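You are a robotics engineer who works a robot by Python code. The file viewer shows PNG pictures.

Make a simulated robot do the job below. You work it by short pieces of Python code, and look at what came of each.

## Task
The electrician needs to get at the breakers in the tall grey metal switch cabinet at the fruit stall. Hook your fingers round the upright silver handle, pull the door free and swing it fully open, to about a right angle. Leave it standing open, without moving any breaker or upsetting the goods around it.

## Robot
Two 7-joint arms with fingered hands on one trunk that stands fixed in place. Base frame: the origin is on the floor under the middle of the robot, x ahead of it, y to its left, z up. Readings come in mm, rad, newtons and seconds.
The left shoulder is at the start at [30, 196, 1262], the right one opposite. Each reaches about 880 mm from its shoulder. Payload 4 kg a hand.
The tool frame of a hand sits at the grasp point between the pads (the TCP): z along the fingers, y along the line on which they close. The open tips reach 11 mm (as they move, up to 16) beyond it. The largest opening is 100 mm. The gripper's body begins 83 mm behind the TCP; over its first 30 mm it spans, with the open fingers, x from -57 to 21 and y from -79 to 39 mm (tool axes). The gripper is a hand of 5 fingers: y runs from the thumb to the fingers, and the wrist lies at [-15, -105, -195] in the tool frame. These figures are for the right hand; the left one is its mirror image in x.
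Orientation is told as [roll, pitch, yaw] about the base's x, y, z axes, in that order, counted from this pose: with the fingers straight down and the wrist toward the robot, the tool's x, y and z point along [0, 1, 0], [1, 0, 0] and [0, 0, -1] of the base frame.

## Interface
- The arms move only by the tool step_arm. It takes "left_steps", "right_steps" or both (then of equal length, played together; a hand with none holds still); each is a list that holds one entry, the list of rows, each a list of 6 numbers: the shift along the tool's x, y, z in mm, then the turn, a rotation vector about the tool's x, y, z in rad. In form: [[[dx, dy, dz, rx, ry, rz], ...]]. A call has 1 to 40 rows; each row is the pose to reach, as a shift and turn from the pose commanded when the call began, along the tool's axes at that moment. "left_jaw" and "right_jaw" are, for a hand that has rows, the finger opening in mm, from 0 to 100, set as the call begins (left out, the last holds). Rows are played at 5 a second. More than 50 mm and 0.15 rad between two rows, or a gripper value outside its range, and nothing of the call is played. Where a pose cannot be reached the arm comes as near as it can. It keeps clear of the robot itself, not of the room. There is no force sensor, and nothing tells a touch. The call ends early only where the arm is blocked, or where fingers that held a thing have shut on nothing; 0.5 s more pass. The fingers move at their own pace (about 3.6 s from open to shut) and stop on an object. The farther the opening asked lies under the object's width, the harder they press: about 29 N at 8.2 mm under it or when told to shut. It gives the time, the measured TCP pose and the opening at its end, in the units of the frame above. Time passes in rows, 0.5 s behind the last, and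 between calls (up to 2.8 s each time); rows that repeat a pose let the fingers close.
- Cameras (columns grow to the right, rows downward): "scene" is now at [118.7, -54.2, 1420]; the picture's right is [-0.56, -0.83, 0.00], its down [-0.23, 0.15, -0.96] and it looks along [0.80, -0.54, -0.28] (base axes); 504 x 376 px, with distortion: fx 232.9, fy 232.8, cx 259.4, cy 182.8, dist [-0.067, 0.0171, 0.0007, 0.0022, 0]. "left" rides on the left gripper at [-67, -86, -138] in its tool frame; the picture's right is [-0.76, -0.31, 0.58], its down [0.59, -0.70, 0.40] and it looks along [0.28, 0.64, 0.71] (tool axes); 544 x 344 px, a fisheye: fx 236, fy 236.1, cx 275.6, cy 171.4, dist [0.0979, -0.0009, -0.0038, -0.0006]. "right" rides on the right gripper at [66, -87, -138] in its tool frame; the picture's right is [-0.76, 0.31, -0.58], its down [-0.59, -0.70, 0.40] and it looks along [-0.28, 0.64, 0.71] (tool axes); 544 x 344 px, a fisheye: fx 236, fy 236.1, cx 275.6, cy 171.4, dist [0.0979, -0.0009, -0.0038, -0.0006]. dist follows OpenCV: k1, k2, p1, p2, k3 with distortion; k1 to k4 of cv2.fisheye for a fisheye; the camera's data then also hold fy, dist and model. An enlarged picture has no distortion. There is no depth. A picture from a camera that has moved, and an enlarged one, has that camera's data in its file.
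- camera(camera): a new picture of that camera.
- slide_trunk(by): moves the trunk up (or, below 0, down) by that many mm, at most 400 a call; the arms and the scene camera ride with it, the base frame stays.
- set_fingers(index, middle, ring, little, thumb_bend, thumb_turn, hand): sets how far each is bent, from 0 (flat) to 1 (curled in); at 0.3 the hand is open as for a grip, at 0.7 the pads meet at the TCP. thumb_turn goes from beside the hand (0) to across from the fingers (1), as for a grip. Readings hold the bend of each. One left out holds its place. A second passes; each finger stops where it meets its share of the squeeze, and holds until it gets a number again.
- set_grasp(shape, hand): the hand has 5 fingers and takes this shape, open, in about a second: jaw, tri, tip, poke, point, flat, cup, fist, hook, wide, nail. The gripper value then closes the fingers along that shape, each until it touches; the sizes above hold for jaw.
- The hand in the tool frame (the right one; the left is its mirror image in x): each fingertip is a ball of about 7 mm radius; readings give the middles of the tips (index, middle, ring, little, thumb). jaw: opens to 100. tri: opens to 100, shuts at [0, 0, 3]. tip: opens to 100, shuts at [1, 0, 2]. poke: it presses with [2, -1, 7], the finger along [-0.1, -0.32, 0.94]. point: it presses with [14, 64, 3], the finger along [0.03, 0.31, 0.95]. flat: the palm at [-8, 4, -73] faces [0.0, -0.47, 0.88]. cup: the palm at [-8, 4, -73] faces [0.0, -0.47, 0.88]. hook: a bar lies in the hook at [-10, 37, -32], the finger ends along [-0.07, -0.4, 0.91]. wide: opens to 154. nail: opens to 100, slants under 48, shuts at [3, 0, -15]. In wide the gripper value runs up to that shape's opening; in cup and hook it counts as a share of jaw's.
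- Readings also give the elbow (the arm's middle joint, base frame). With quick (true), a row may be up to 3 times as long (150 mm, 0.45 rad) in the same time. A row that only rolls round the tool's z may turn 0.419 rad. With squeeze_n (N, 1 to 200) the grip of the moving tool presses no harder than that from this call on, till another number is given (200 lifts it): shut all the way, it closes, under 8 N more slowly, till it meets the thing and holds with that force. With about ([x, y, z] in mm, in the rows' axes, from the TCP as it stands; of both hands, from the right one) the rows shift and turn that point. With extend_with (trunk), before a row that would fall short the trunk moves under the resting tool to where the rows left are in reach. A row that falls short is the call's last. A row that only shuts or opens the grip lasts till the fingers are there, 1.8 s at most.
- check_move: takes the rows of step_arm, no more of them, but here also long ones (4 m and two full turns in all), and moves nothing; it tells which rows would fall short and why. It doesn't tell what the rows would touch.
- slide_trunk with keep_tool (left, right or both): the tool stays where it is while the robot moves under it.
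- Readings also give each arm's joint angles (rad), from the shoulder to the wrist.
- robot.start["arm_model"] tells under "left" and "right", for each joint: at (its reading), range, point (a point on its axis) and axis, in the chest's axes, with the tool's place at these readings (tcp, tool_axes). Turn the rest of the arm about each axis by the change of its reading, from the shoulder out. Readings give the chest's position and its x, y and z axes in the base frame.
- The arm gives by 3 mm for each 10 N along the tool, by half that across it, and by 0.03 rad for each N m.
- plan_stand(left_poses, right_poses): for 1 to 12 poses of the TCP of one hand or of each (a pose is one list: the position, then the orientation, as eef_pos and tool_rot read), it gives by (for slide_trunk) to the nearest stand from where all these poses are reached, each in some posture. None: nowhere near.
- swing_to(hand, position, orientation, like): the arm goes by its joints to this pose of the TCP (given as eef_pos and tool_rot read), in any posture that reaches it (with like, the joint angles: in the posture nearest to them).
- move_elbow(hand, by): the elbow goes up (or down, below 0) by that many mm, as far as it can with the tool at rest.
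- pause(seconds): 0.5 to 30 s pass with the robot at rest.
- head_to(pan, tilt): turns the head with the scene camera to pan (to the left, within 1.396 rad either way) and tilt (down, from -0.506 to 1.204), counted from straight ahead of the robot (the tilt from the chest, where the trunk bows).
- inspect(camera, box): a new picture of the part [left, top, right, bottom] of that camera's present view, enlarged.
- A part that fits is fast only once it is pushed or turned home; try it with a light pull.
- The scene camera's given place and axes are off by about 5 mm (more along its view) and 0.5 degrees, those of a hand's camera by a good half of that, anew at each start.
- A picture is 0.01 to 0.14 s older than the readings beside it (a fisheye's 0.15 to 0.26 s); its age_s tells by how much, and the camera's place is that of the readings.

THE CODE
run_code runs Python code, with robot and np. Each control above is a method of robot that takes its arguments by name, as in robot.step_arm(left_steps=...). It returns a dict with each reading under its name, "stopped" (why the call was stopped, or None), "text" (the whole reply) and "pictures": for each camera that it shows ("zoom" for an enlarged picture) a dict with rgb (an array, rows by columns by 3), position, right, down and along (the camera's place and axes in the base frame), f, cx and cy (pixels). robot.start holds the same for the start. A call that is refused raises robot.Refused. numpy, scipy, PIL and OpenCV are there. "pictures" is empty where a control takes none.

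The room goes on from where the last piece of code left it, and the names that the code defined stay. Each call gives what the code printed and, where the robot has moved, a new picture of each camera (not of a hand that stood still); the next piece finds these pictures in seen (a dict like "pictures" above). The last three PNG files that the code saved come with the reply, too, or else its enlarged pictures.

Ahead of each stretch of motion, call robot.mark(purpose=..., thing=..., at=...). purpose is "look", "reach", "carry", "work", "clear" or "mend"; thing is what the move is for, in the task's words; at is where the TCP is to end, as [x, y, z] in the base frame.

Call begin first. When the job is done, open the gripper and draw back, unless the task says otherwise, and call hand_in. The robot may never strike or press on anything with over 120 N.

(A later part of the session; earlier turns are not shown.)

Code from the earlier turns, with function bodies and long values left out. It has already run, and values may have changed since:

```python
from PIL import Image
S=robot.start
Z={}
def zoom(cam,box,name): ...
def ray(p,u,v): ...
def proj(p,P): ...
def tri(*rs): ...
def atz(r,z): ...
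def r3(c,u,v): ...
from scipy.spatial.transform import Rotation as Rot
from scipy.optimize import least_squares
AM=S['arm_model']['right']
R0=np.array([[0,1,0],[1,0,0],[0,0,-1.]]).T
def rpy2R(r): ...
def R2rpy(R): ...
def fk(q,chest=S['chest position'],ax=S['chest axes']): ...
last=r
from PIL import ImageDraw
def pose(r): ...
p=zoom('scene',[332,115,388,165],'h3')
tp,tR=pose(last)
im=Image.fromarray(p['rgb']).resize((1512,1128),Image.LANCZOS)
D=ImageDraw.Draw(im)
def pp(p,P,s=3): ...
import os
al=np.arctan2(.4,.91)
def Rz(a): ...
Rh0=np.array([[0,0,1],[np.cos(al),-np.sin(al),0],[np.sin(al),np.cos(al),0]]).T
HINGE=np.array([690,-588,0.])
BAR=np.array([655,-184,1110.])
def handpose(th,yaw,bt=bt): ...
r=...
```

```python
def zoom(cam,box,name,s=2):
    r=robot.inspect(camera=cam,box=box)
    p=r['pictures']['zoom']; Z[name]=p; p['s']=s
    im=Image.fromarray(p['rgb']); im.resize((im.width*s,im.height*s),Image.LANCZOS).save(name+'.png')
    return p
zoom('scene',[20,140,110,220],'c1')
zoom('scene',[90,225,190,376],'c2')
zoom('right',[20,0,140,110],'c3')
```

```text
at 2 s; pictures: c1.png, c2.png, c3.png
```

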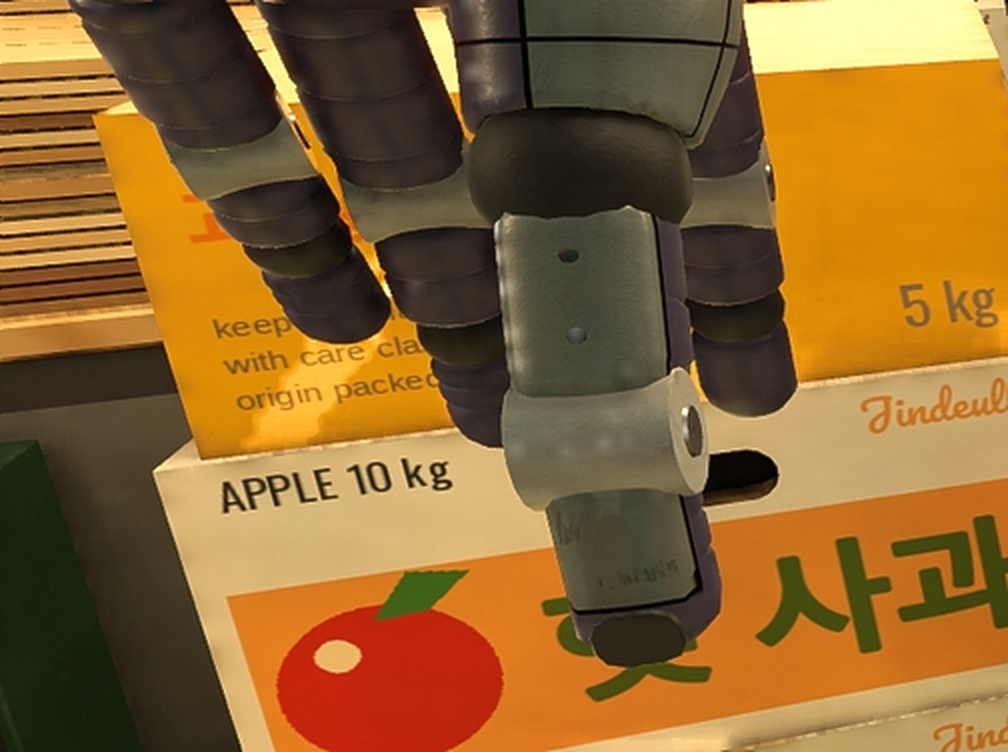

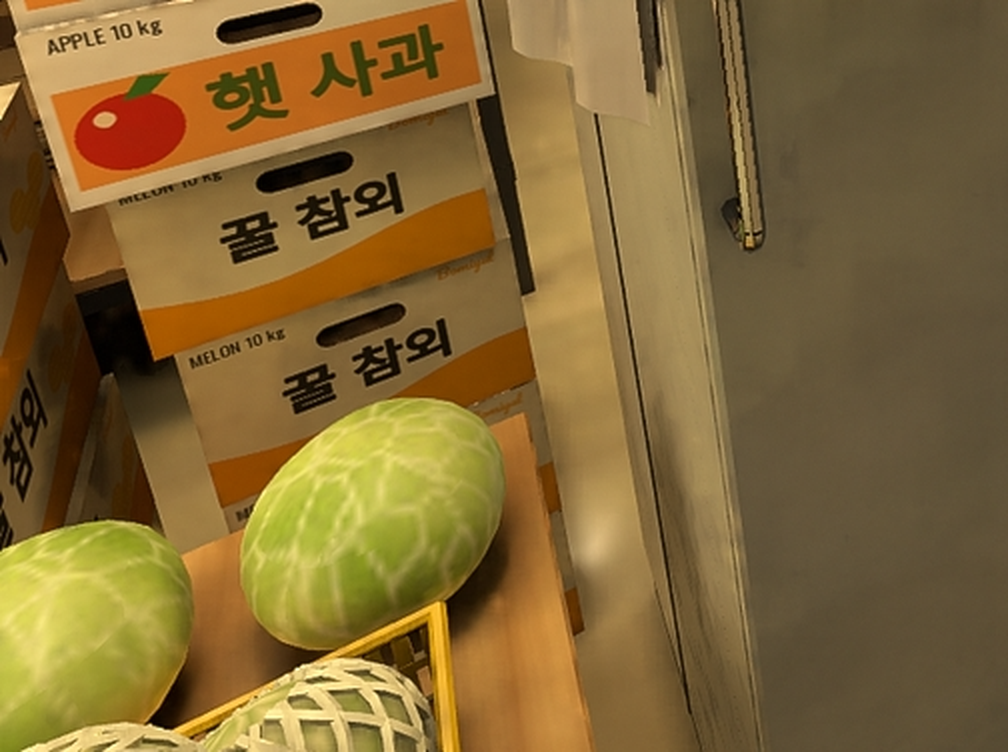

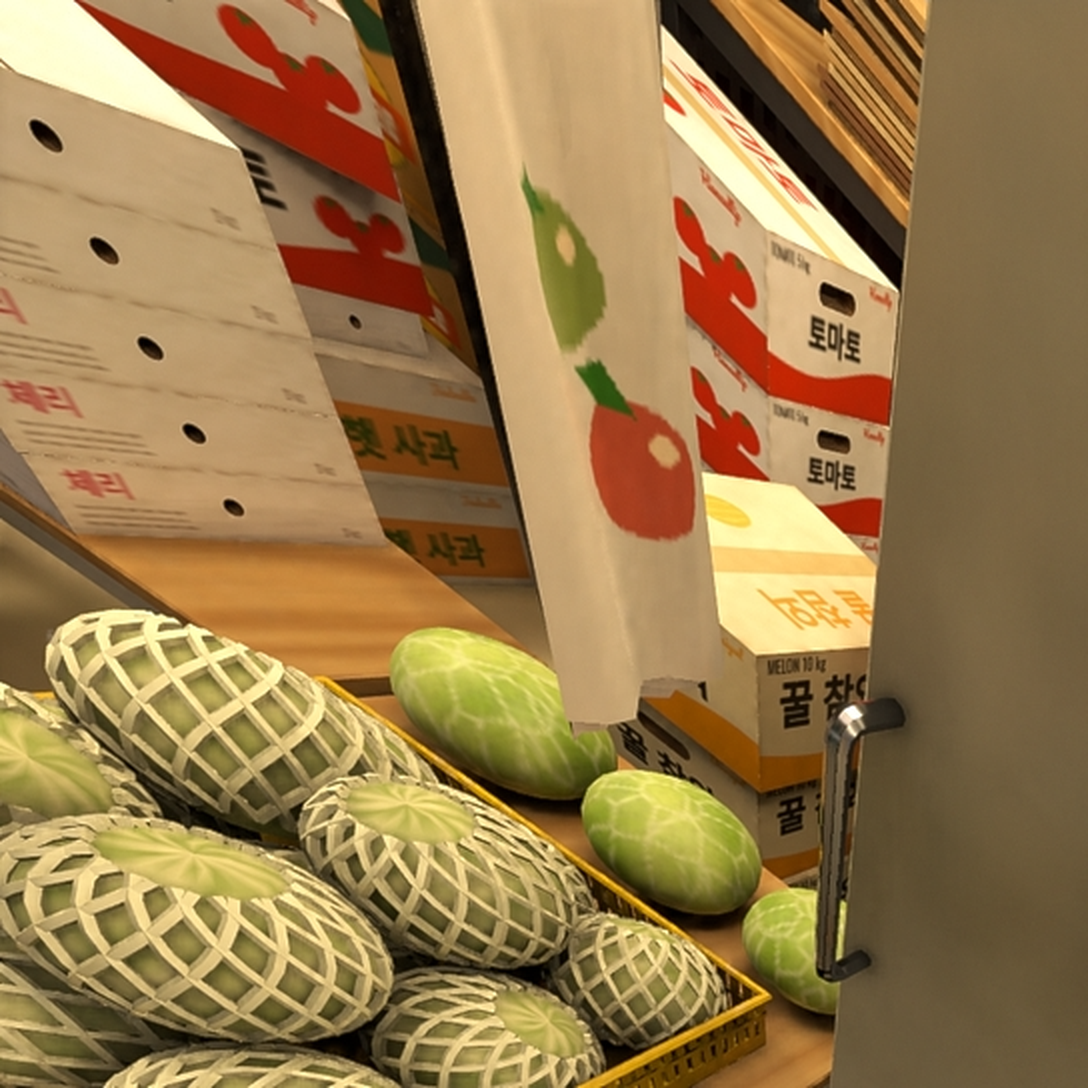

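```python
zoom('left',[320,110,440,230],'c4')
zoom('left',[270,0,400,90],'c5')
zoom('scene',[110,60,190,160],'c6')
```

```text
at 2 s; pictures: c4.png, c5.png, c6.png
```

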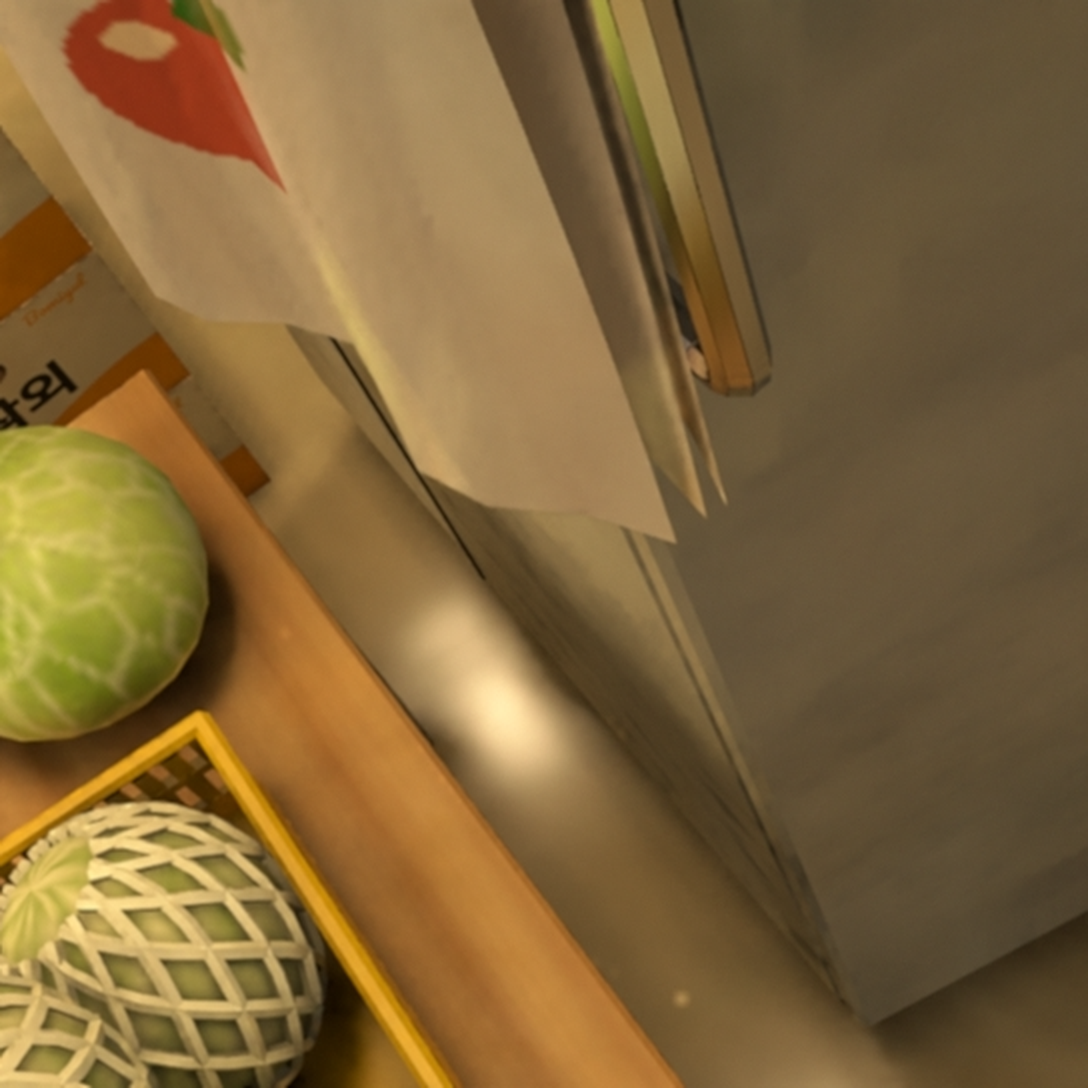

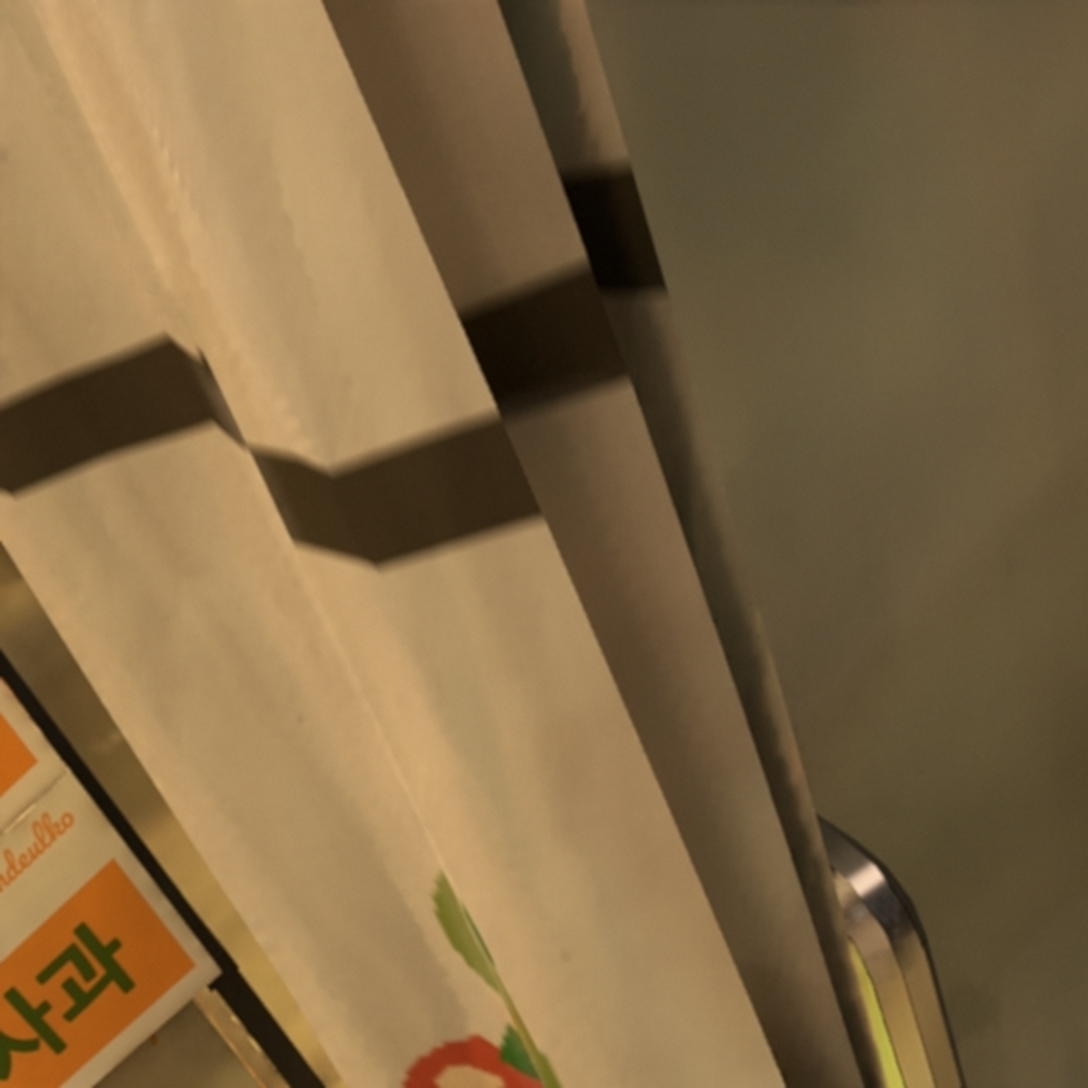

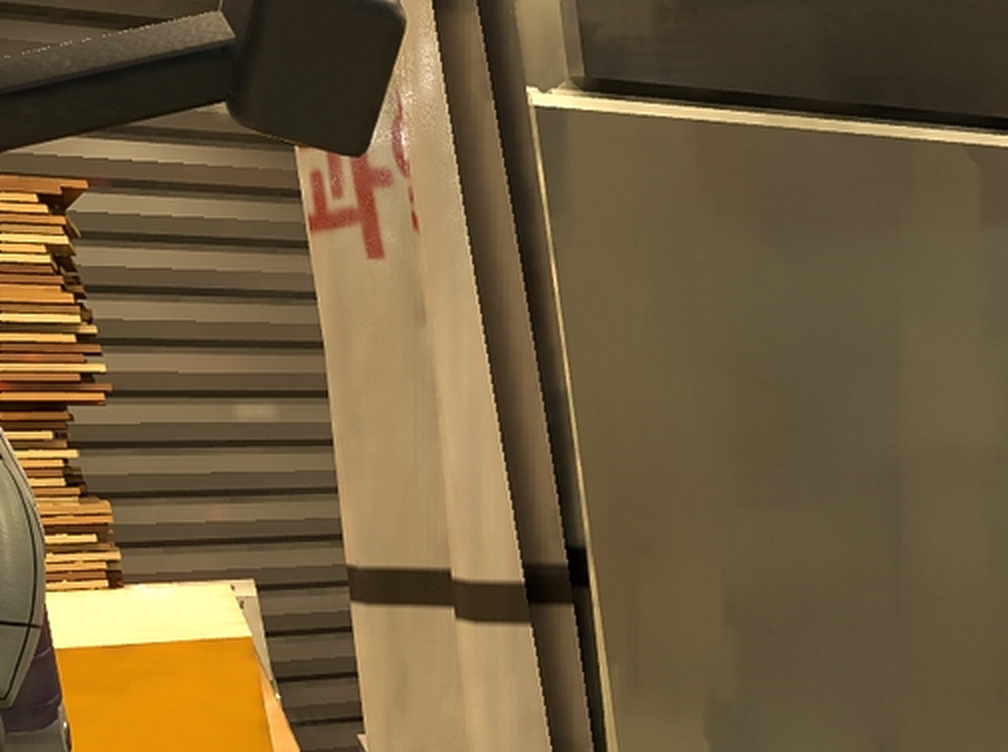

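```python
def zr_(n,u,v,s=None):
    p=Z[n]; s=s or p.get('s',1); return ray(p,(u+.5)/s-.5,(v+.5)/s-.5)
lp,lR=np.array(last['left_eef_pos']),rpy2R(last['left_tool_rot'])
I3=np.eye(3)
# obs: (camera, mount rotation, ray, sigma in rad)
def O(c,r,s=.002,M=None): return (c,(M if M is not None else {'s':I3,'l':lR,'r':tR}[c]),r,s)
PT={
'topbase':[O('s',zr_('zs',223,49),.003),O('r',zr_('zr',400,79))],
'botbase':[O('s',zr_('zs',253,294),.003),O('r',zr_('zr',353,422))],
'topbend':[O('s',zr_('zs',238,66),.004),O('r',zr_('zr',325,97),.004),O('l',zr_('zl',200,168),.006)],
'botbend':[O('s',zr_('zs',268,318),.004),O('r',zr_('zr',300,443),.004),O('l',zr_('zl',283,462),.005)],
'TR':[O('s',zr_('a1',248,211),.001),O('r',zr_('a2',311,243),.001)],
'BL':[O('l',zr_('c4',874,1025)),O('r',r3('right',352,567),.005)],
'BR':[O('l',r3('left',1452,543),.005),O('r',r3('right',537,693),.005)],
'ht':[O('r',zr_('a3',333,217)),O('s',zr_('b1',246,173))],
'hb':[O('r',zr_('a3',154,347),.003),O('s',zr_('b1',242,263))],
'cr2':[O('s',zr_('b2',432,142)),O('r',zr_('b3',406,402))],
'bx':[O('s',zr_('b2',486,235)),O('r',zr_('b3',348,459))],
'bx2':[O('s',zr_('b2',61,162)),O('r',zr_('b3',255,77))],
'cal':[O('s',zr_('b2',325,180)),O('r',zr_('b3',290,309))],
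'basket':[O('s',zr_('c2',444,602),.001),O('r',zr_('c3',770,997),.0015),O('l',zr_('c4',203,711),.001)],
'table':[O('s',zr_('c2',524,413),.001),O('l',zr_('c4',144,370),.001)],
'bag1':[O('s',zr_('c2',650,125),.002),O('l',zr_('c4',676,543),.001)],
'bag3':[O('s',zr_('c2',663,68),.004),O('l',zr_('c4',726,503),.002),O('r',zr_('c3',568,723),.003)],
'band':[O('s',zr_('c6',529,621),.001),O('l',zr_('c5',541,514),.002)],
}
FIX=[]
for i,(u,v) in zip(range(5),[(540,912),(620,945),(780,885),(988,738),(255,635)]):
    FIX.append((tp+tR@last['right_fingertips'][i],O('s',zr_('h3',u,v,3),.005)))
for i,(u,v) in zip([0,3,4],[(750,375),(340,302),(650,610)]):
    FIX.append((lp+lR@last['left_fingertips'][i],O('s',zr_('c1',u,v),.005)))
def cor(x,c,M,r):
    i='slr'.index(c)*6; o,d=r
    return o+M@x[i:i+3], Rot.from_rotvec(M@x[i+3:i+6]).apply(d)
def BA(extra=None):
    names=list(PT); X0=np.concatenate([np.zeros(18)]+[tri(*[o[2] for o in PT[n]])[0] for n in names])
    def res(x):
        out=[x[0:3]/5,x[3:6]/.008,x[6:9]/3,x[9:12]/.005,x[12:15]/3,x[15:18]/.005]
        Q={n:x[18+3*i:21+3*i] for i,n in enumerate(names)}
        for P,ob in [(Q[n],ob) for n in names for ob in PT[n]]+FIX:
            o,d=cor(x,*ob[:3]); w=P-o; out.append(np.cross(w/np.linalg.norm(w),d)/ob[3])
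        out+= [(Q['topbase']-Q['botbase'])[:2]/.7,(Q['topbend']-Q['botbend'])[:2]/1.5,(Q['TR']-Q['BR'])[:2]/1,(Q['ht']-Q['hb'])[:2]/.5]
        return np.concatenate(out)
    s=least_squares(res,X0,loss='soft_l1',x_scale='jac')
    C=np.linalg.inv(s.jac.T@s.jac); sd=np.sqrt(np.diag(C))
    print('cost',s.cost); print(s.x[:18].reshape(3,6).round(4))
    for i,n in enumerate(names): print(n,s.x[18+3*i:21+3*i].round(1),sd[18+3*i:21+3*i].round(1))
    return s.x
np.set_printoptions(suppress=True,linewidth=150)
XB=BA()
o,d=cor(XB,'s',I3,zr_('c6',530,103)); print('TL',atz((o,d),XB[18+3*4+2]))
```

```text
cost 12.825926223942478
[[ 5.777  -1.5388 -4.3694  0.0104 -0.0016  0.0037]
 [ 1.1725  0.5464  0.5691  0.0018 -0.0029 -0.0065]
 [ 0.0614 -0.2087  1.4679  0.0023 -0.003   0.0048]]
topbase [ 706.  -181.9 1203. ] [5.  1.9 3.4]
botbase [ 705.9 -181.9 1002.1] [5.  2.  5.1]
topbend [ 661.2 -182.1 1201.9] [4.7 2.  3.5]
botbend [ 661.4 -182.2 1009.5] [4.7 2.  5.3]
TR [ 706.4 -596.2 1513.7] [5.6 4.8 2.1]
BL [ 705.3 -167.9   84.7] [10.2  5.  37.3]
BR [ 706.4 -596.1   86.8] [ 5.6  4.9 24.9]
ht [ 701.6 -597.5 1328.4] [5.2 4.6 2.5]
hb [ 701.6 -597.5 1279.9] [5.2 4.6 2.9]
cr2 [  456.9 -1121.    939.5] [ 5.2 14.7  9. ]
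bx [  389.8 -1157.7   824.3] [ 4.8 14.9 10.4]
bx2 [ 828.1 -840.9  825.6] [ 9.5 10.  10.6]
cal [ 479.6 -898.3  948.8] [4.3 8.9 7. ]
basket [830.8   9.  690.7] [ 8.2  3.2 11.1]
table [1083.5  -59.1  597.8] [16.8  3.6 18.4]
bag1 [ 566.3 -122.4 1155.8] [3.6 1.3 3. ]
bag3 [ 559.5 -129.1 1173.3] [3.5 1.4 3.9]
band [ 561.7 -121.3 1374.5] [5.3 1.4 1.4]
TL [ 711.2 -164.  1513.7]
at 2 s; pictures: none, as the robot has not moved
```

```python
robot.mark(purpose='reach',thing='upright silver handle',at=[640,-145,1100])
last=robot.slide_trunk(by=-160)
print(last['text'])
```

```text
clock: 4.2
left_eef_pos: [517.6, -12.1, 1160.9]
left_tool_rot: [0.0, 0.0, 0.002]
left_gripper_width: 99.8
left_shape: jaw
left_bend: [0.3, 0.3, 0.3, 0.3, 0.3, 0.98]
left_fingertips: [[-6.3, 55.0, -0.3], [11.4, 56.9, 3.5], [28.1, 58.5, 0.8], [43.3, 52.8, -21.1], [0.0, -57.9, 2.8]]
left_joint angles: [1.888, 0.283, -1.019, 1.714, 1.159, -2.009, 1.215]
left_elbow: [383.6, 267.2, 1179.9]
right_eef_pos: [390.6, -509.9, 1160.3]
right_tool_rot: [0.001, 0.004, -0.004]
right_gripper_width: 39.9
right_shape: hook
right_bend: [0.48, 0.42, 0.47, 0.58, 0.73, 0.13]
right_fingertips: [[8.0, 40.6, -9.5], [-10.0, 44.9, -3.3], [-29.3, 38.1, -8.2], [-48.3, 29.5, -23.2], [49.0, 47.4, -38.7]]
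right_joint angles: [0.648, 1.532, 0.354, 1.73, 1.567, -1.81, 0.152]
right_elbow: [81.5, -540.9, 1115.0]
trunk travel left (down, up): [-299.0, 447.0]
chest position: [36.4, -0.4, 1102.5]
chest axes: [[0.9924, 0.0003, -0.123], [-0.0003, 1.0, 0.0002], [0.123, -0.0001, 0.9924]]
head pan, tilt: [-0.59, 0.278]
at 4 s; pictures: scene, right, left
```

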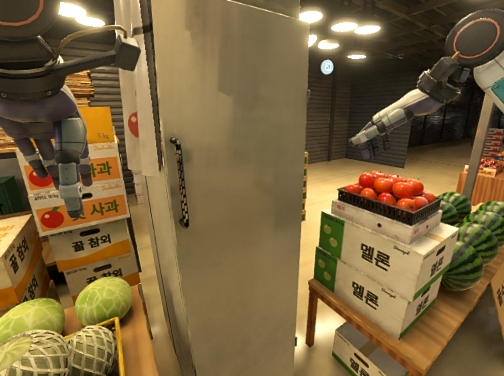

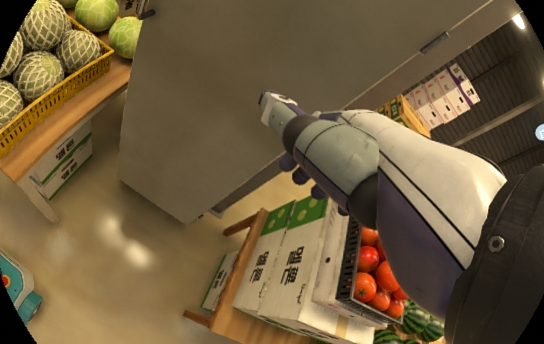

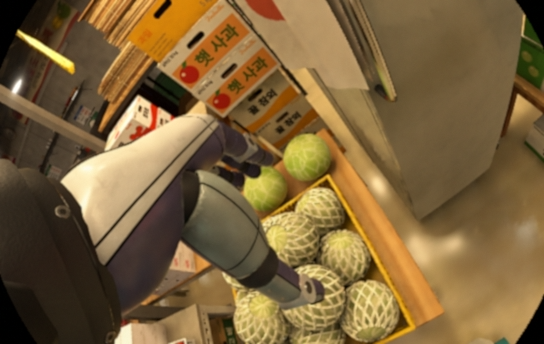

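```python
P1=dict(seen)
zoom('scene',[140,128,220,236],'d1')
zoom('right',[120,0,180,40],'d2')
zoom('left',[350,40,420,115],'d3')
print({k:v for k,v in P1['scene'].items() if k!='rgb'})
```

```text
{'position': array([ 151. ,  -54.1, 1257.2]), 'right': array([-0.5561, -0.8311,  0.0002]), 'down': array([-0.229 ,  0.153 , -0.9613]), 'along': array([ 0.799 , -0.5346, -0.2754]), 'f': 232.9, 'cx': 259.4, 'cy': 182.8, 'fy': 232.8, 'dist': array([-0.067 ,  0.0171,  0.0007,  0.0022,  0.    ]), 'model': 'radial', 'age_s': 0.041}
at 4 s; pictures: d1.png, d2.png, d3.png
```

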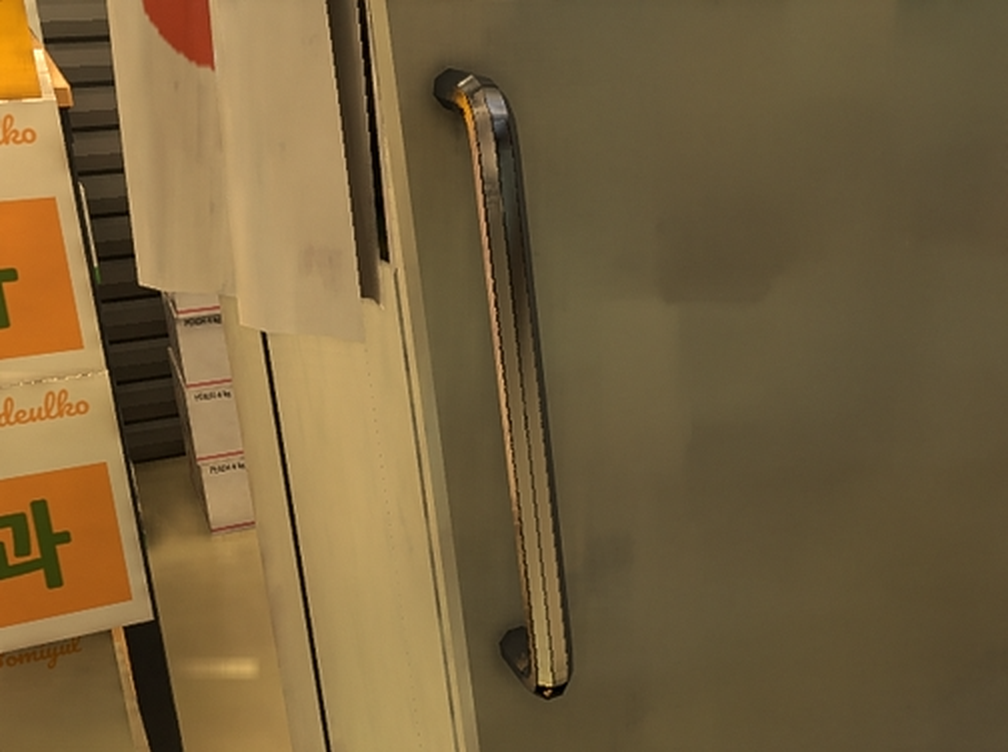

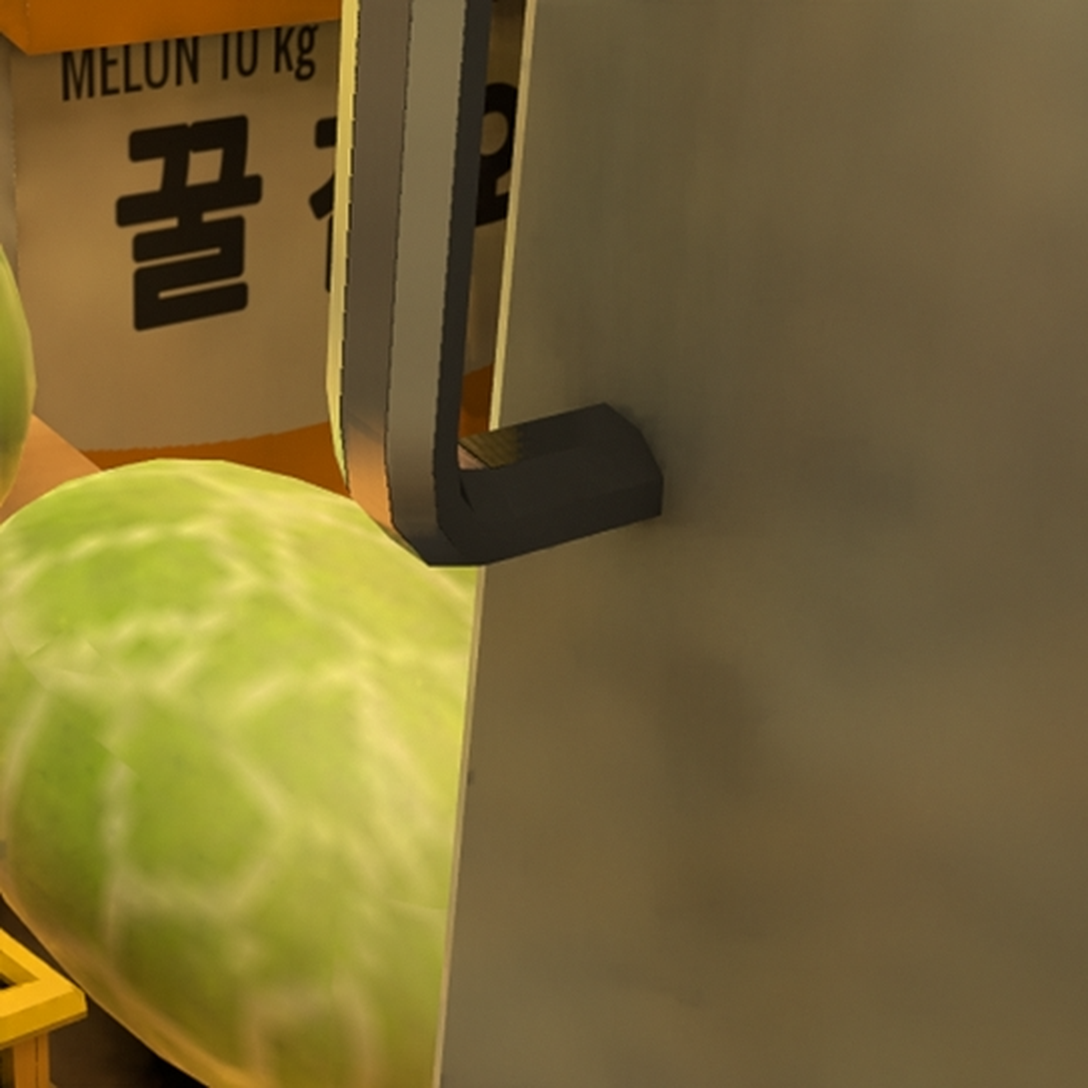

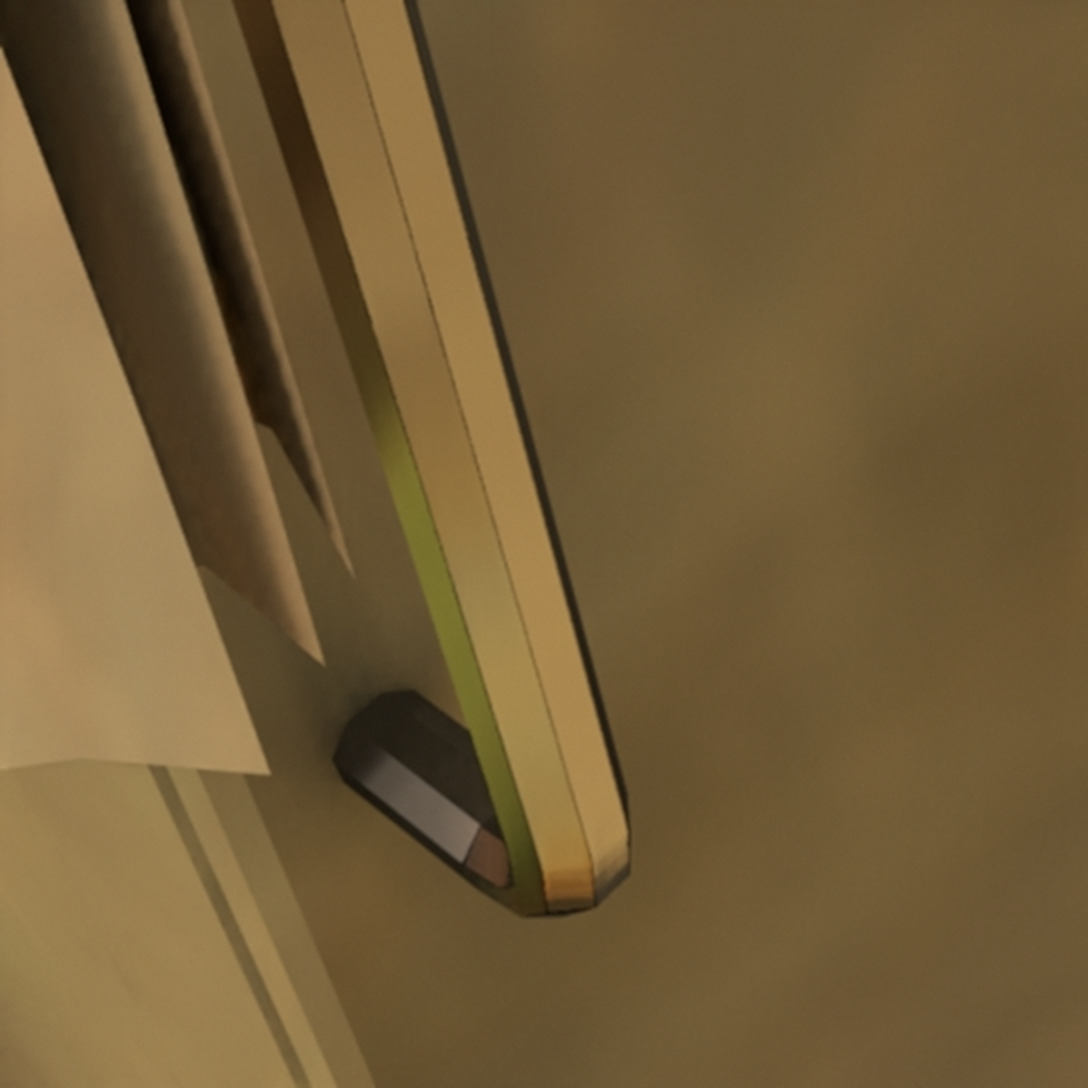

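```python
zoom('scene',[280,65,330,120],'d4')
zoom('right',[405,15,465,70],'d5')
zoom('right',[105,160,225,240],'d6')
```

```text
at 4 s; pictures: d4.png, d5.png, d6.png
```

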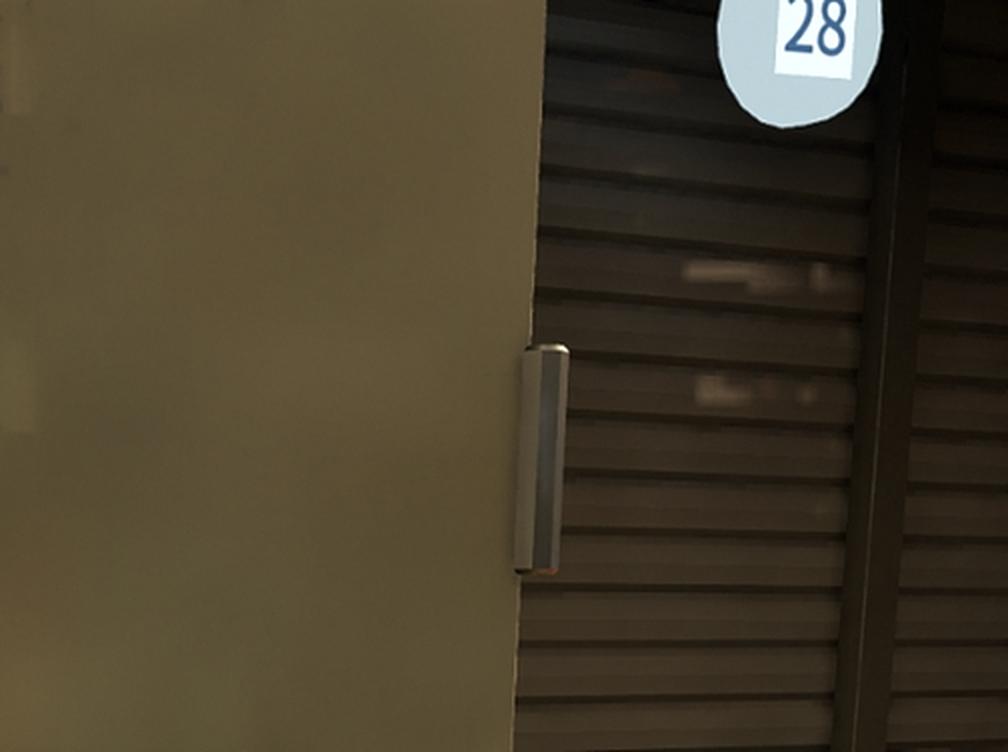

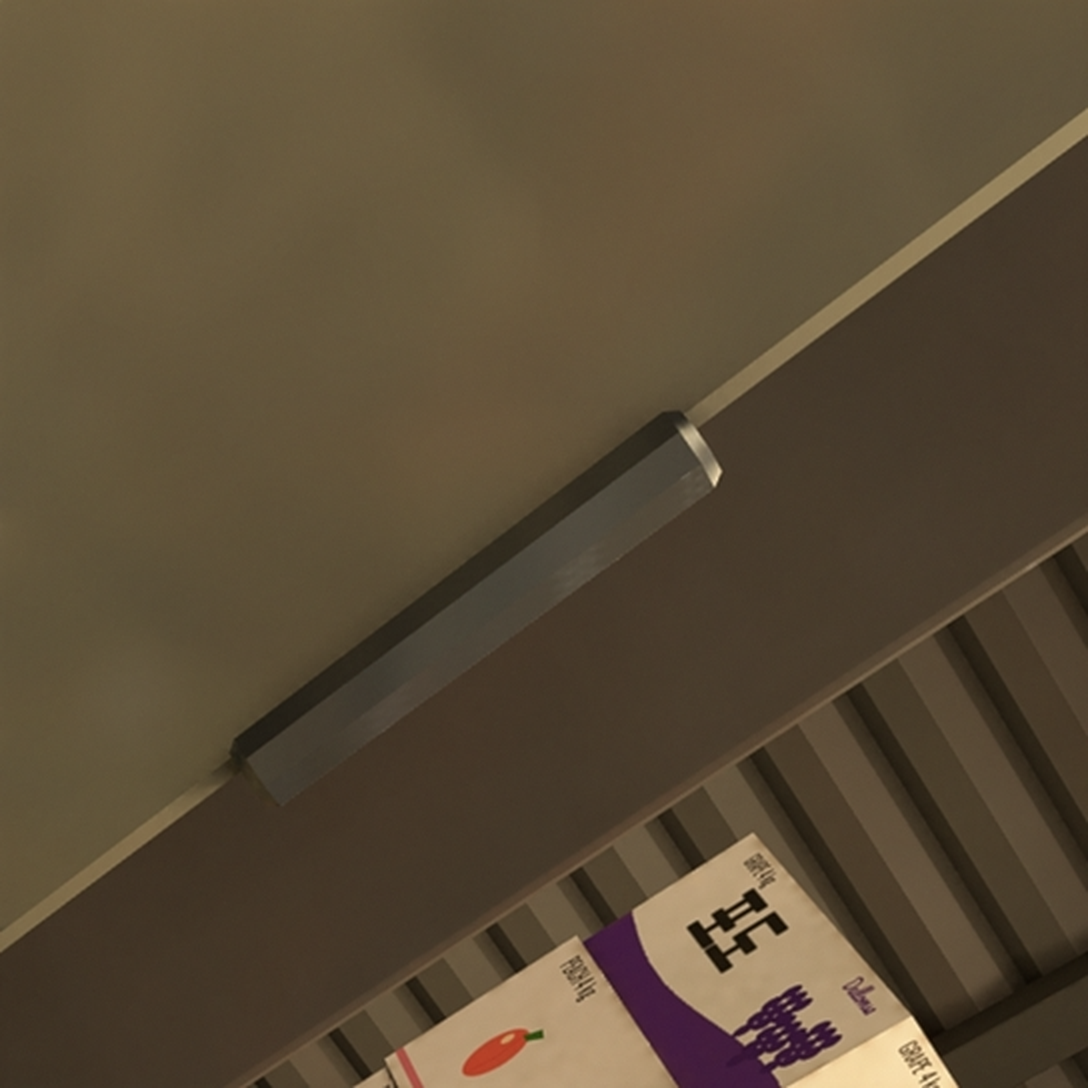

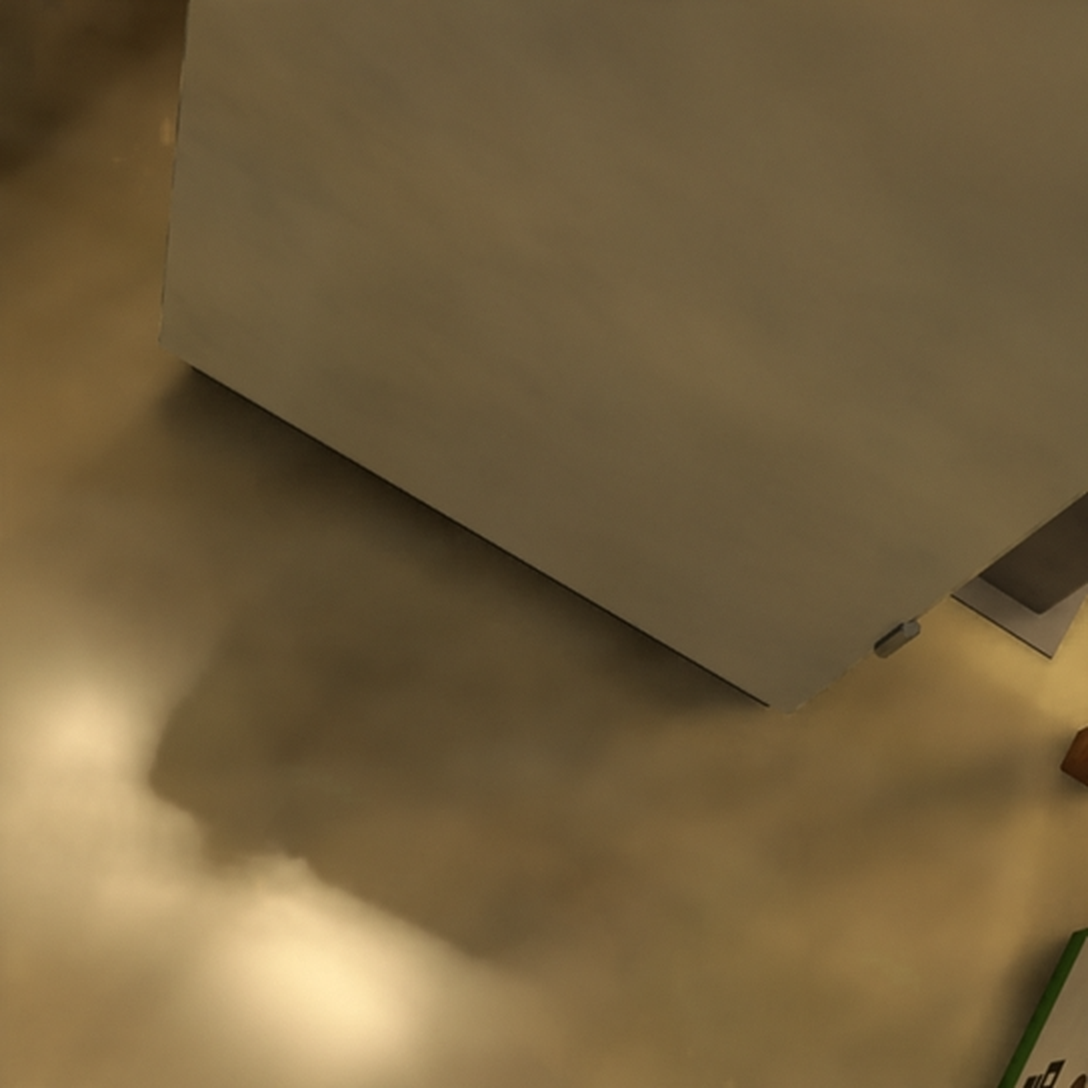

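```python
PT['topbase']+=[O('s',zr_('d1',454,89),.001)]
PT['botbase']+=[O('s',zr_('d1',518,648),.0015),O('r',zr_('d2',610,466),.002),O('l',zr_('d3',392,748),.002)]
PT['ht']+=[O('s',zr_('d4',547,346),.001),O('r',zr_('d5',698,449),.001)]
PT['hb']+=[O('s',zr_('d4',537,574),.001),O('r',zr_('d5',253,778),.001)]
PT['BL']+=[O('r',zr_('d6',160,346),.002)]
PT['BR']+=[O('r',zr_('d6',785,714),.002)]
PT['basket']+=[O('r',zr_('d2',85,995),.0015)]
PT['bag1']+=[O('s',zr_('d1',365,343),.001),O('l',zr_('d3',271,774),.001)]
XB=BA()
# bar axis from its silhouette middles
def plane(c,M,n,a,b):
    o,d1=cor(XB,c,M,zr_(n,*a)); _,d2=cor(XB,c,M,zr_(n,*b))
    a1,a2=np.arctan2(d1[1],d1[0]),np.arctan2(d2[1],d2[0]); m=(a1+a2)/2
    return (np.array([o[0],o[1],0]),np.array([np.cos(m),np.sin(m),0])),abs(a1-a2)
L=[plane('s',I3,'d1',(503,400),(548,400)),plane('r',tR,'d2',(334,200),(476,200)),plane('l',lR,'d3',(362,400),(521,400))]
B,_=tri(*[l[0] for l in L]); print('bar',B,_,[np.linalg.norm(B-l[0][0])*l[1] for l in L])
```

```text
cost 18.368442343940245
[[ 5.1866 -2.004  -2.8656  0.0117  0.001   0.005 ]
 [ 0.5807  1.0698  2.834  -0.0001 -0.003  -0.011 ]
 [-0.873  -0.2702  2.5574  0.002  -0.0022  0.0053]]
topbase [ 706.  -182.  1201.7] [3.  1.4 1.3]
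botbase [ 705.8 -182.   999.8] [2.9 1.4 1.8]
topbend [ 662.9 -181.9 1200.2] [3.5 1.8 2.7]
botbend [ 663.1 -182.  1007.1] [3.5 1.8 3.7]
TR [ 709.9 -598.9 1513.3] [3.4 2.6 1.8]
BL [ 708.  -167.    84.2] [ 6.1  3.3 15.2]
BR [ 709.9 -598.9   80.4] [ 3.5  2.7 15.2]
ht [ 703.6 -599.3 1327.1] [2.3 2.2 1.7]
hb [ 703.7 -599.2 1278. ] [2.3 2.2 1.7]
cr2 [  456.5 -1120.5   938.8] [ 5.  12.1  7.8]
bx [  389.5 -1157.5   823.4] [ 4.6 12.2  9.1]
bx2 [ 830.6 -843.5  821.4] [7.6 6.8 7.8]
cal [ 479.3 -898.6  947.9] [4.1 6.9 5.9]
basket [835.6  11.1 683.1] [4.6 2.3 4.6]
table [1094.1  -56.9  585.6] [10.4  3.2 10.9]
bag1 [ 567.2 -122.3 1154.8] [2.4 1.1 1.3]
bag3 [ 560.5 -129.  1171.8] [2.6 1.3 2.8]
band [ 558.8 -120.3 1375. ] [2.7 1.2 1.2]
bar [ 660.8 -182.     0. ] [0.7, 0.1, 0.6] [np.float64(13.727696931495856), np.float64(13.970354566426119), np.float64(13.407902652064339)]
at 4 s; pictures: none, as the robot has not moved
```

```python
from scipy.spatial.transform import Slerp
HINGE=np.array([703,-599,0.]); BAR=np.array([661,-182,1092.])
Rt=Rot.from_euler('x',10,degrees=True).as_matrix()@Rot.from_euler('y',-13,degrees=True).as_matrix()@Rh0
ref=np.array([-10,0,0.])
def hf(t): return (np.array(t)-ref)@Rt.T
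print('tips in hand frame',hf(last['right_fingertips']).round(1)); print('wrist,cam',hf([[-15,-105,-195],[66,-87,-138]]).round(),'pip',hf([[6,57,-42],[-10,62,-41]]).round(1))
def hp(th,yaw,a,b):
    B=HINGE+Rz(np.radians(th))@(BAR-HINGE); Y=Rz(np.radians(yaw)); R=Y@Rt
    return B-Y@[a,b,0]-R@ref,R
def rows(poses,cur):
    p,R=cur
    return [[*map(float,R.T@(P-p)),*map(float,Rot.from_matrix(R.T@Q).as_rotvec())] for P,Q in poses]
def lerp(A,B,ss):
    sl=Slerp([0,1],Rot.from_matrix([A[1],B[1]]))
    return [(A[0]+(B[0]-A[0])*s,sl(s).as_matrix()) for s in ss]
cur=pose(last)
pre=hp(0,-3,22,15); print(pre[0],R2rpy(pre[1]))
app=lerp(cur,pre,np.linspace(0,1,9)[1:])
for yend in (15,22,28,34):
    sw=[hp(t,np.interp(t,[0,35,90],[-3,yend,yend]),10,-44) for t in np.linspace(0,93,20)]
    print(yend,robot.check_move(right_steps=[rows(app+sw,cur)])['text'])
def ik(P,R,q0,r):
    f=lambda q:np.concatenate([(fk(q,r['chest position'],r['chest axes'])[0][-1]-P)/10,Rot.from_matrix(fk(q,r['chest position'],r['chest axes'])[1]@R.T).as_rotvec()*30,(q-q0)*.1])
    rg=np.array(AM['range']); s=least_squares(f,np.clip(q0,rg[:,0]+1e-3,rg[:,1]-1e-3),bounds=(rg[:,0],rg[:,1])); return s.x,np.linalg.norm(s.fun[:6])
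q=np.array(last['right_joint angles'])
sw=[hp(t,np.interp(t,[0,35,90],[-3,25,25]),10,-44) for t in np.linspace(0,90,10)]
for P,R in app+sw:
    q,e=ik(P,R,q,last); pts=fk(q,last['chest position'],last['chest axes'])[0]; print(P.round(),q.round(2),round(e,2),pts[3].round(),pts[5].round())
```

```text
tips in hand frame [[ 28.4 -29.   20.3]
 [ 38.8 -22.3   5.1]
 [ 35.1 -20.5 -15.5]
 [ 25.8 -26.8 -38.6]
 [ 13.8 -64.7  53.3]]
wrist,cam [[-169. -127.  -67.]
 [-149.  -98.   27.]] pip [[ 30.8 -64.5  12.5]
 [ 39.2 -63.1  -1.9]]
[ 635.91013205 -197.39997877 1101.59567194] [ 1.82382316 -0.13332418 -0.50341654]
15 every row is in reach
right fingertips at the last pose, as now bent (base frame): [[303.0, -642.0, 1114.0], [311.0, -633.0, 1099.0], [308.0, -633.0, 1078.0], [299.0, -641.0, 1055.0], [298.0, -681.0, 1147.0]]
22 every row is in reach
right fingertips at the last pose, as now bent (base frame): [[300.0, -641.0, 1114.0], [307.0, -631.0, 1099.0], [304.0, -631.0, 1078.0], [296.0, -640.0, 1055.0], [300.0, -680.0, 1147.0]]
28 every row is in reach
right fingertips at the last pose, as now bent (base frame): [[298.0, -639.0, 1114.0], [304.0, -629.0, 1099.0], [300.0, -629.0, 1078.0], [294.0, -639.0, 1055.0], [302.0, -679.0, 1147.0]]
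34 right hand would fall short: row 28 (row 28: joint 5, 6 at its end (1 is at the shoulder); short by 26.0 mm and 0.0 rad; no clear posture reaches the last pose from here; it does with the tool turned by [0.506, 0.07, 0.07] rad about the base axes; with extend_with the robot looks for a place from which the rows are in reach)
right fingertips at the last pose, as now bent (base frame): [[296.0, -639.0, 1114.0], [300.0, -627.0, 1099.0], [297.0, -628.0, 1078.0], [292.0, -639.0, 1055.0], [304.0, -677.0, 1147.0]]
[ 421. -471. 1153.] [ 0.66  1.47  0.31  1.74  1.64 -1.68  0.33] 0.0 [  93. -539. 1094.] [ 303. -523. 1333.]
[ 452. -432. 1146.] [ 0.66  1.36  0.31  1.78  1.65 -1.58  0.5 ] 0.0 [ 113. -534. 1061.] [ 320. -518. 1302.]
[ 483. -393. 1138.] [ 0.63  1.22  0.33  1.84  1.63 -1.46  0.65] 0.0 [ 133. -522. 1020.] [ 338. -505. 1263.]
[ 513. -354. 1131.] [ 0.6   1.08  0.32  1.9   1.56 -1.31  0.79] 0.0 [ 152. -503.  977.] [ 357. -485. 1219.]
[ 544. -315. 1124.] [ 0.57  0.92  0.29  1.95  1.46 -1.15  0.92] 0.0 [ 170. -474.  932.] [ 379. -456. 1171.]
[ 575. -276. 1116.] [ 0.56  0.74  0.23  1.98  1.33 -0.98  1.03] 0.0 [ 189. -432.  887.] [ 404. -418. 1121.]
[ 605. -236. 1109.] [ 0.56  0.53  0.17  1.97  1.18 -0.82  1.09] 0.0 [ 207. -373.  846.] [ 432. -370. 1071.]
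[ 636. -197. 1102.] [ 0.56  0.31  0.12  1.92  1.08 -0.63  1.1 ] 0.0 [ 221. -303.  818.] [ 463. -313. 1025.]
[ 651. -139. 1102.] [ 0.6   0.17  0.04  1.9   0.89 -0.63  1.13] 0.0 [ 239. -254.  814.] [ 478. -255. 1025.]
[ 573. -155. 1102.] [ 0.46  0.28  0.12  2.1   1.15 -0.72  1.12] 0.0 [ 192. -296.  800.] [ 418. -293. 1025.]
[ 499. -183. 1102.] [ 0.32  0.36  0.3   2.22  1.48 -0.85  1.03] 0.0 [ 147. -325.  794.] [ 365. -342. 1025.]
[ 432. -224. 1102.] [ 0.22  0.38  0.53  2.24  1.81 -1.05  0.94] 0.0 [ 112. -339.  792.] [ 320. -400. 1025.]
[ 374. -273. 1102.] [ 0.14  0.4   0.76  2.22  2.04 -1.22  0.91] 0.0 [  84. -351.  794.] [ 275. -457. 1025.]
[ 328. -330. 1102.] [ 0.08  0.44  0.97  2.15  2.2  -1.37  0.9 ] 0.0 [  61. -364.  799.] [ 229. -514. 1025.]
[ 292. -394. 1102.] [ 0.06  0.51  1.13  1.99  2.32 -1.52  0.88] 0.0 [  50. -387.  813.] [ 193. -577. 1025.]
[ 268. -463. 1102.] [ 0.05  0.62  1.22  1.75  2.39 -1.66  0.84] 0.0 [  48. -419.  838.] [ 169. -646. 1025.]
[ 256. -535. 1102.] [ 0.07  0.78  1.26  1.44  2.42 -1.81  0.76] 0.0 [  54. -457.  875.] [ 158. -718. 1025.]
[ 257. -608. 1102.] [ 0.13  0.99  1.2   1.    2.41 -1.98  0.61] 0.0 [  68. -499.  937.] [ 158. -791. 1025.]
at 4 s; pictures: scene
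```

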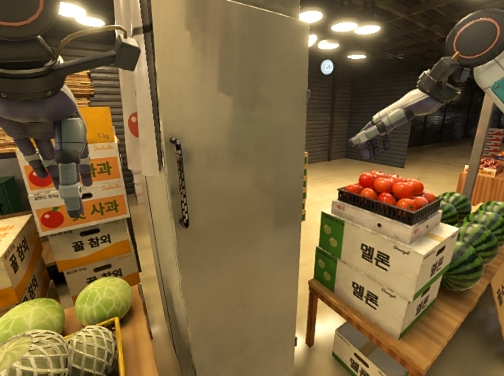

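```python
def ease(n,k=3):
    w=np.ones(n); 
    for i in range(k): w[i]=w[-1-i]=(i+1)/(k+1)
    return np.cumsum(w)/w.sum()
cmd=(np.array([390.6,-509.9,1160.3]),pose(last)[1])
robot.mark(purpose='reach',thing='upright silver handle',at=[float(x) for x in pre[0]])
last=robot.step_arm(right_steps=[rows(lerp(cmd,pre,ease(18)),cmd)])
cmd=pre
print(last['text']); print(pre[0],R2rpy(pre[1]))
print(hf(last['right_fingertips']).round(1))
```

```text
clock: 9.0
left_eef_pos: [519.4, -11.2, 1160.8]
left_tool_rot: [0.0, 0.002, 0.0]
left_gripper_width: 99.8
left_shape: jaw
left_bend: [0.3, 0.3, 0.3, 0.3, 0.3, 0.98]
left_fingertips: [[-6.3, 55.0, -0.3], [11.4, 56.9, 3.5], [28.1, 58.5, 0.8], [43.3, 52.8, -21.1], [0.0, -57.9, 2.8]]
left_joint angles: [1.885, 0.284, -1.019, 1.716, 1.159, -2.007, 1.215]
left_elbow: [385.0, 266.7, 1177.3]
right_eef_pos: [633.4, -196.9, 1103.3]
right_tool_rot: [1.823, -0.137, -0.502]
right_gripper_width: 39.9
right_shape: hook
right_bend: [0.48, 0.42, 0.47, 0.58, 0.73, 0.13]
right_fingertips: [[8.0, 40.6, -9.5], [-9.8, 43.8, -3.2], [-29.3, 38.1, -8.2], [-48.3, 29.5, -23.2], [49.0, 47.4, -38.7]]
right_joint angles: [0.552, 0.347, 0.087, 1.927, 1.07, -0.599, 1.14]
right_elbow: [219.2, -316.0, 821.3]
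right joints allow a turn about the tool's z of: [2.443, -0.175]
trunk travel left (down, up): [-299.0, 447.0]
chest position: [36.3, -0.3, 1102.6]
chest axes: [[0.9924, 0.0001, -0.1228], [-0.0001, 1.0, 0.0001], [0.1228, 0.0, 0.9924]]
head pan, tilt: [-0.59, 0.278]
[ 635.91013205 -197.39997877 1101.59567194] [ 1.82382316 -0.13332418 -0.50341654]
[[ 28.4 -29.   20.3]
 [ 37.8 -21.8   5.2]
 [ 35.1 -20.5 -15.5]
 [ 25.8 -26.8 -38.6]
 [ 13.8 -64.7  53.3]]
at 9 s; pictures: scene, right
```

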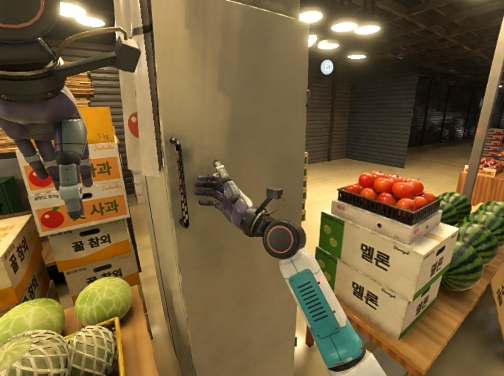

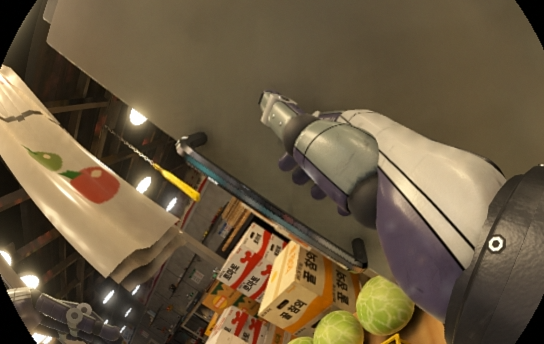

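```python
tp2,tR2=pose(last)
def corcam(p,c,M):
    i='slr'.index(c)*6; q=dict(p); R=Rot.from_rotvec(M@XB[i+3:i+6])
    q['position']=p['position']+M@XB[i:i+3]
    for k in('right','down','along'): q[k]=R.apply(p[k])
    return q
def doorpt(P,th): return HINGE+Rz(np.radians(th))@(np.array(P,float)-HINGE)
def overlay(cam,box,name,th=0):
    p=zoom(cam,box,name); tp_,tR_=pose(last)
    q=corcam(p,cam[0],{'s':I3,'l':lR,'r':tR_}[cam[0]])
    im=Image.open(name+'.png'); D=ImageDraw.Draw(im)
    D.line(pp(q,[doorpt(x,th) for x in [[706,-182,1201.5],[661,-182,1201.5],[661,-182,1000],[706,-182,1000]]],2),fill=(0,255,0))
    for t in last['right_fingertips']:
        (u,v),=pp(q,tp_+tR_@t,2); D.ellipse([u-3,v-3,u+3,v+3],fill='red')
    im.save(name+'.png')
overlay('right',[165,85,385,285],'e1'); overlay('scene',[160,130,260,235],'e2'); overlay('left',[350,0,480,120],'e3')
```

```text
at 9 s; pictures: e1.png, e2.png, e3.png
```

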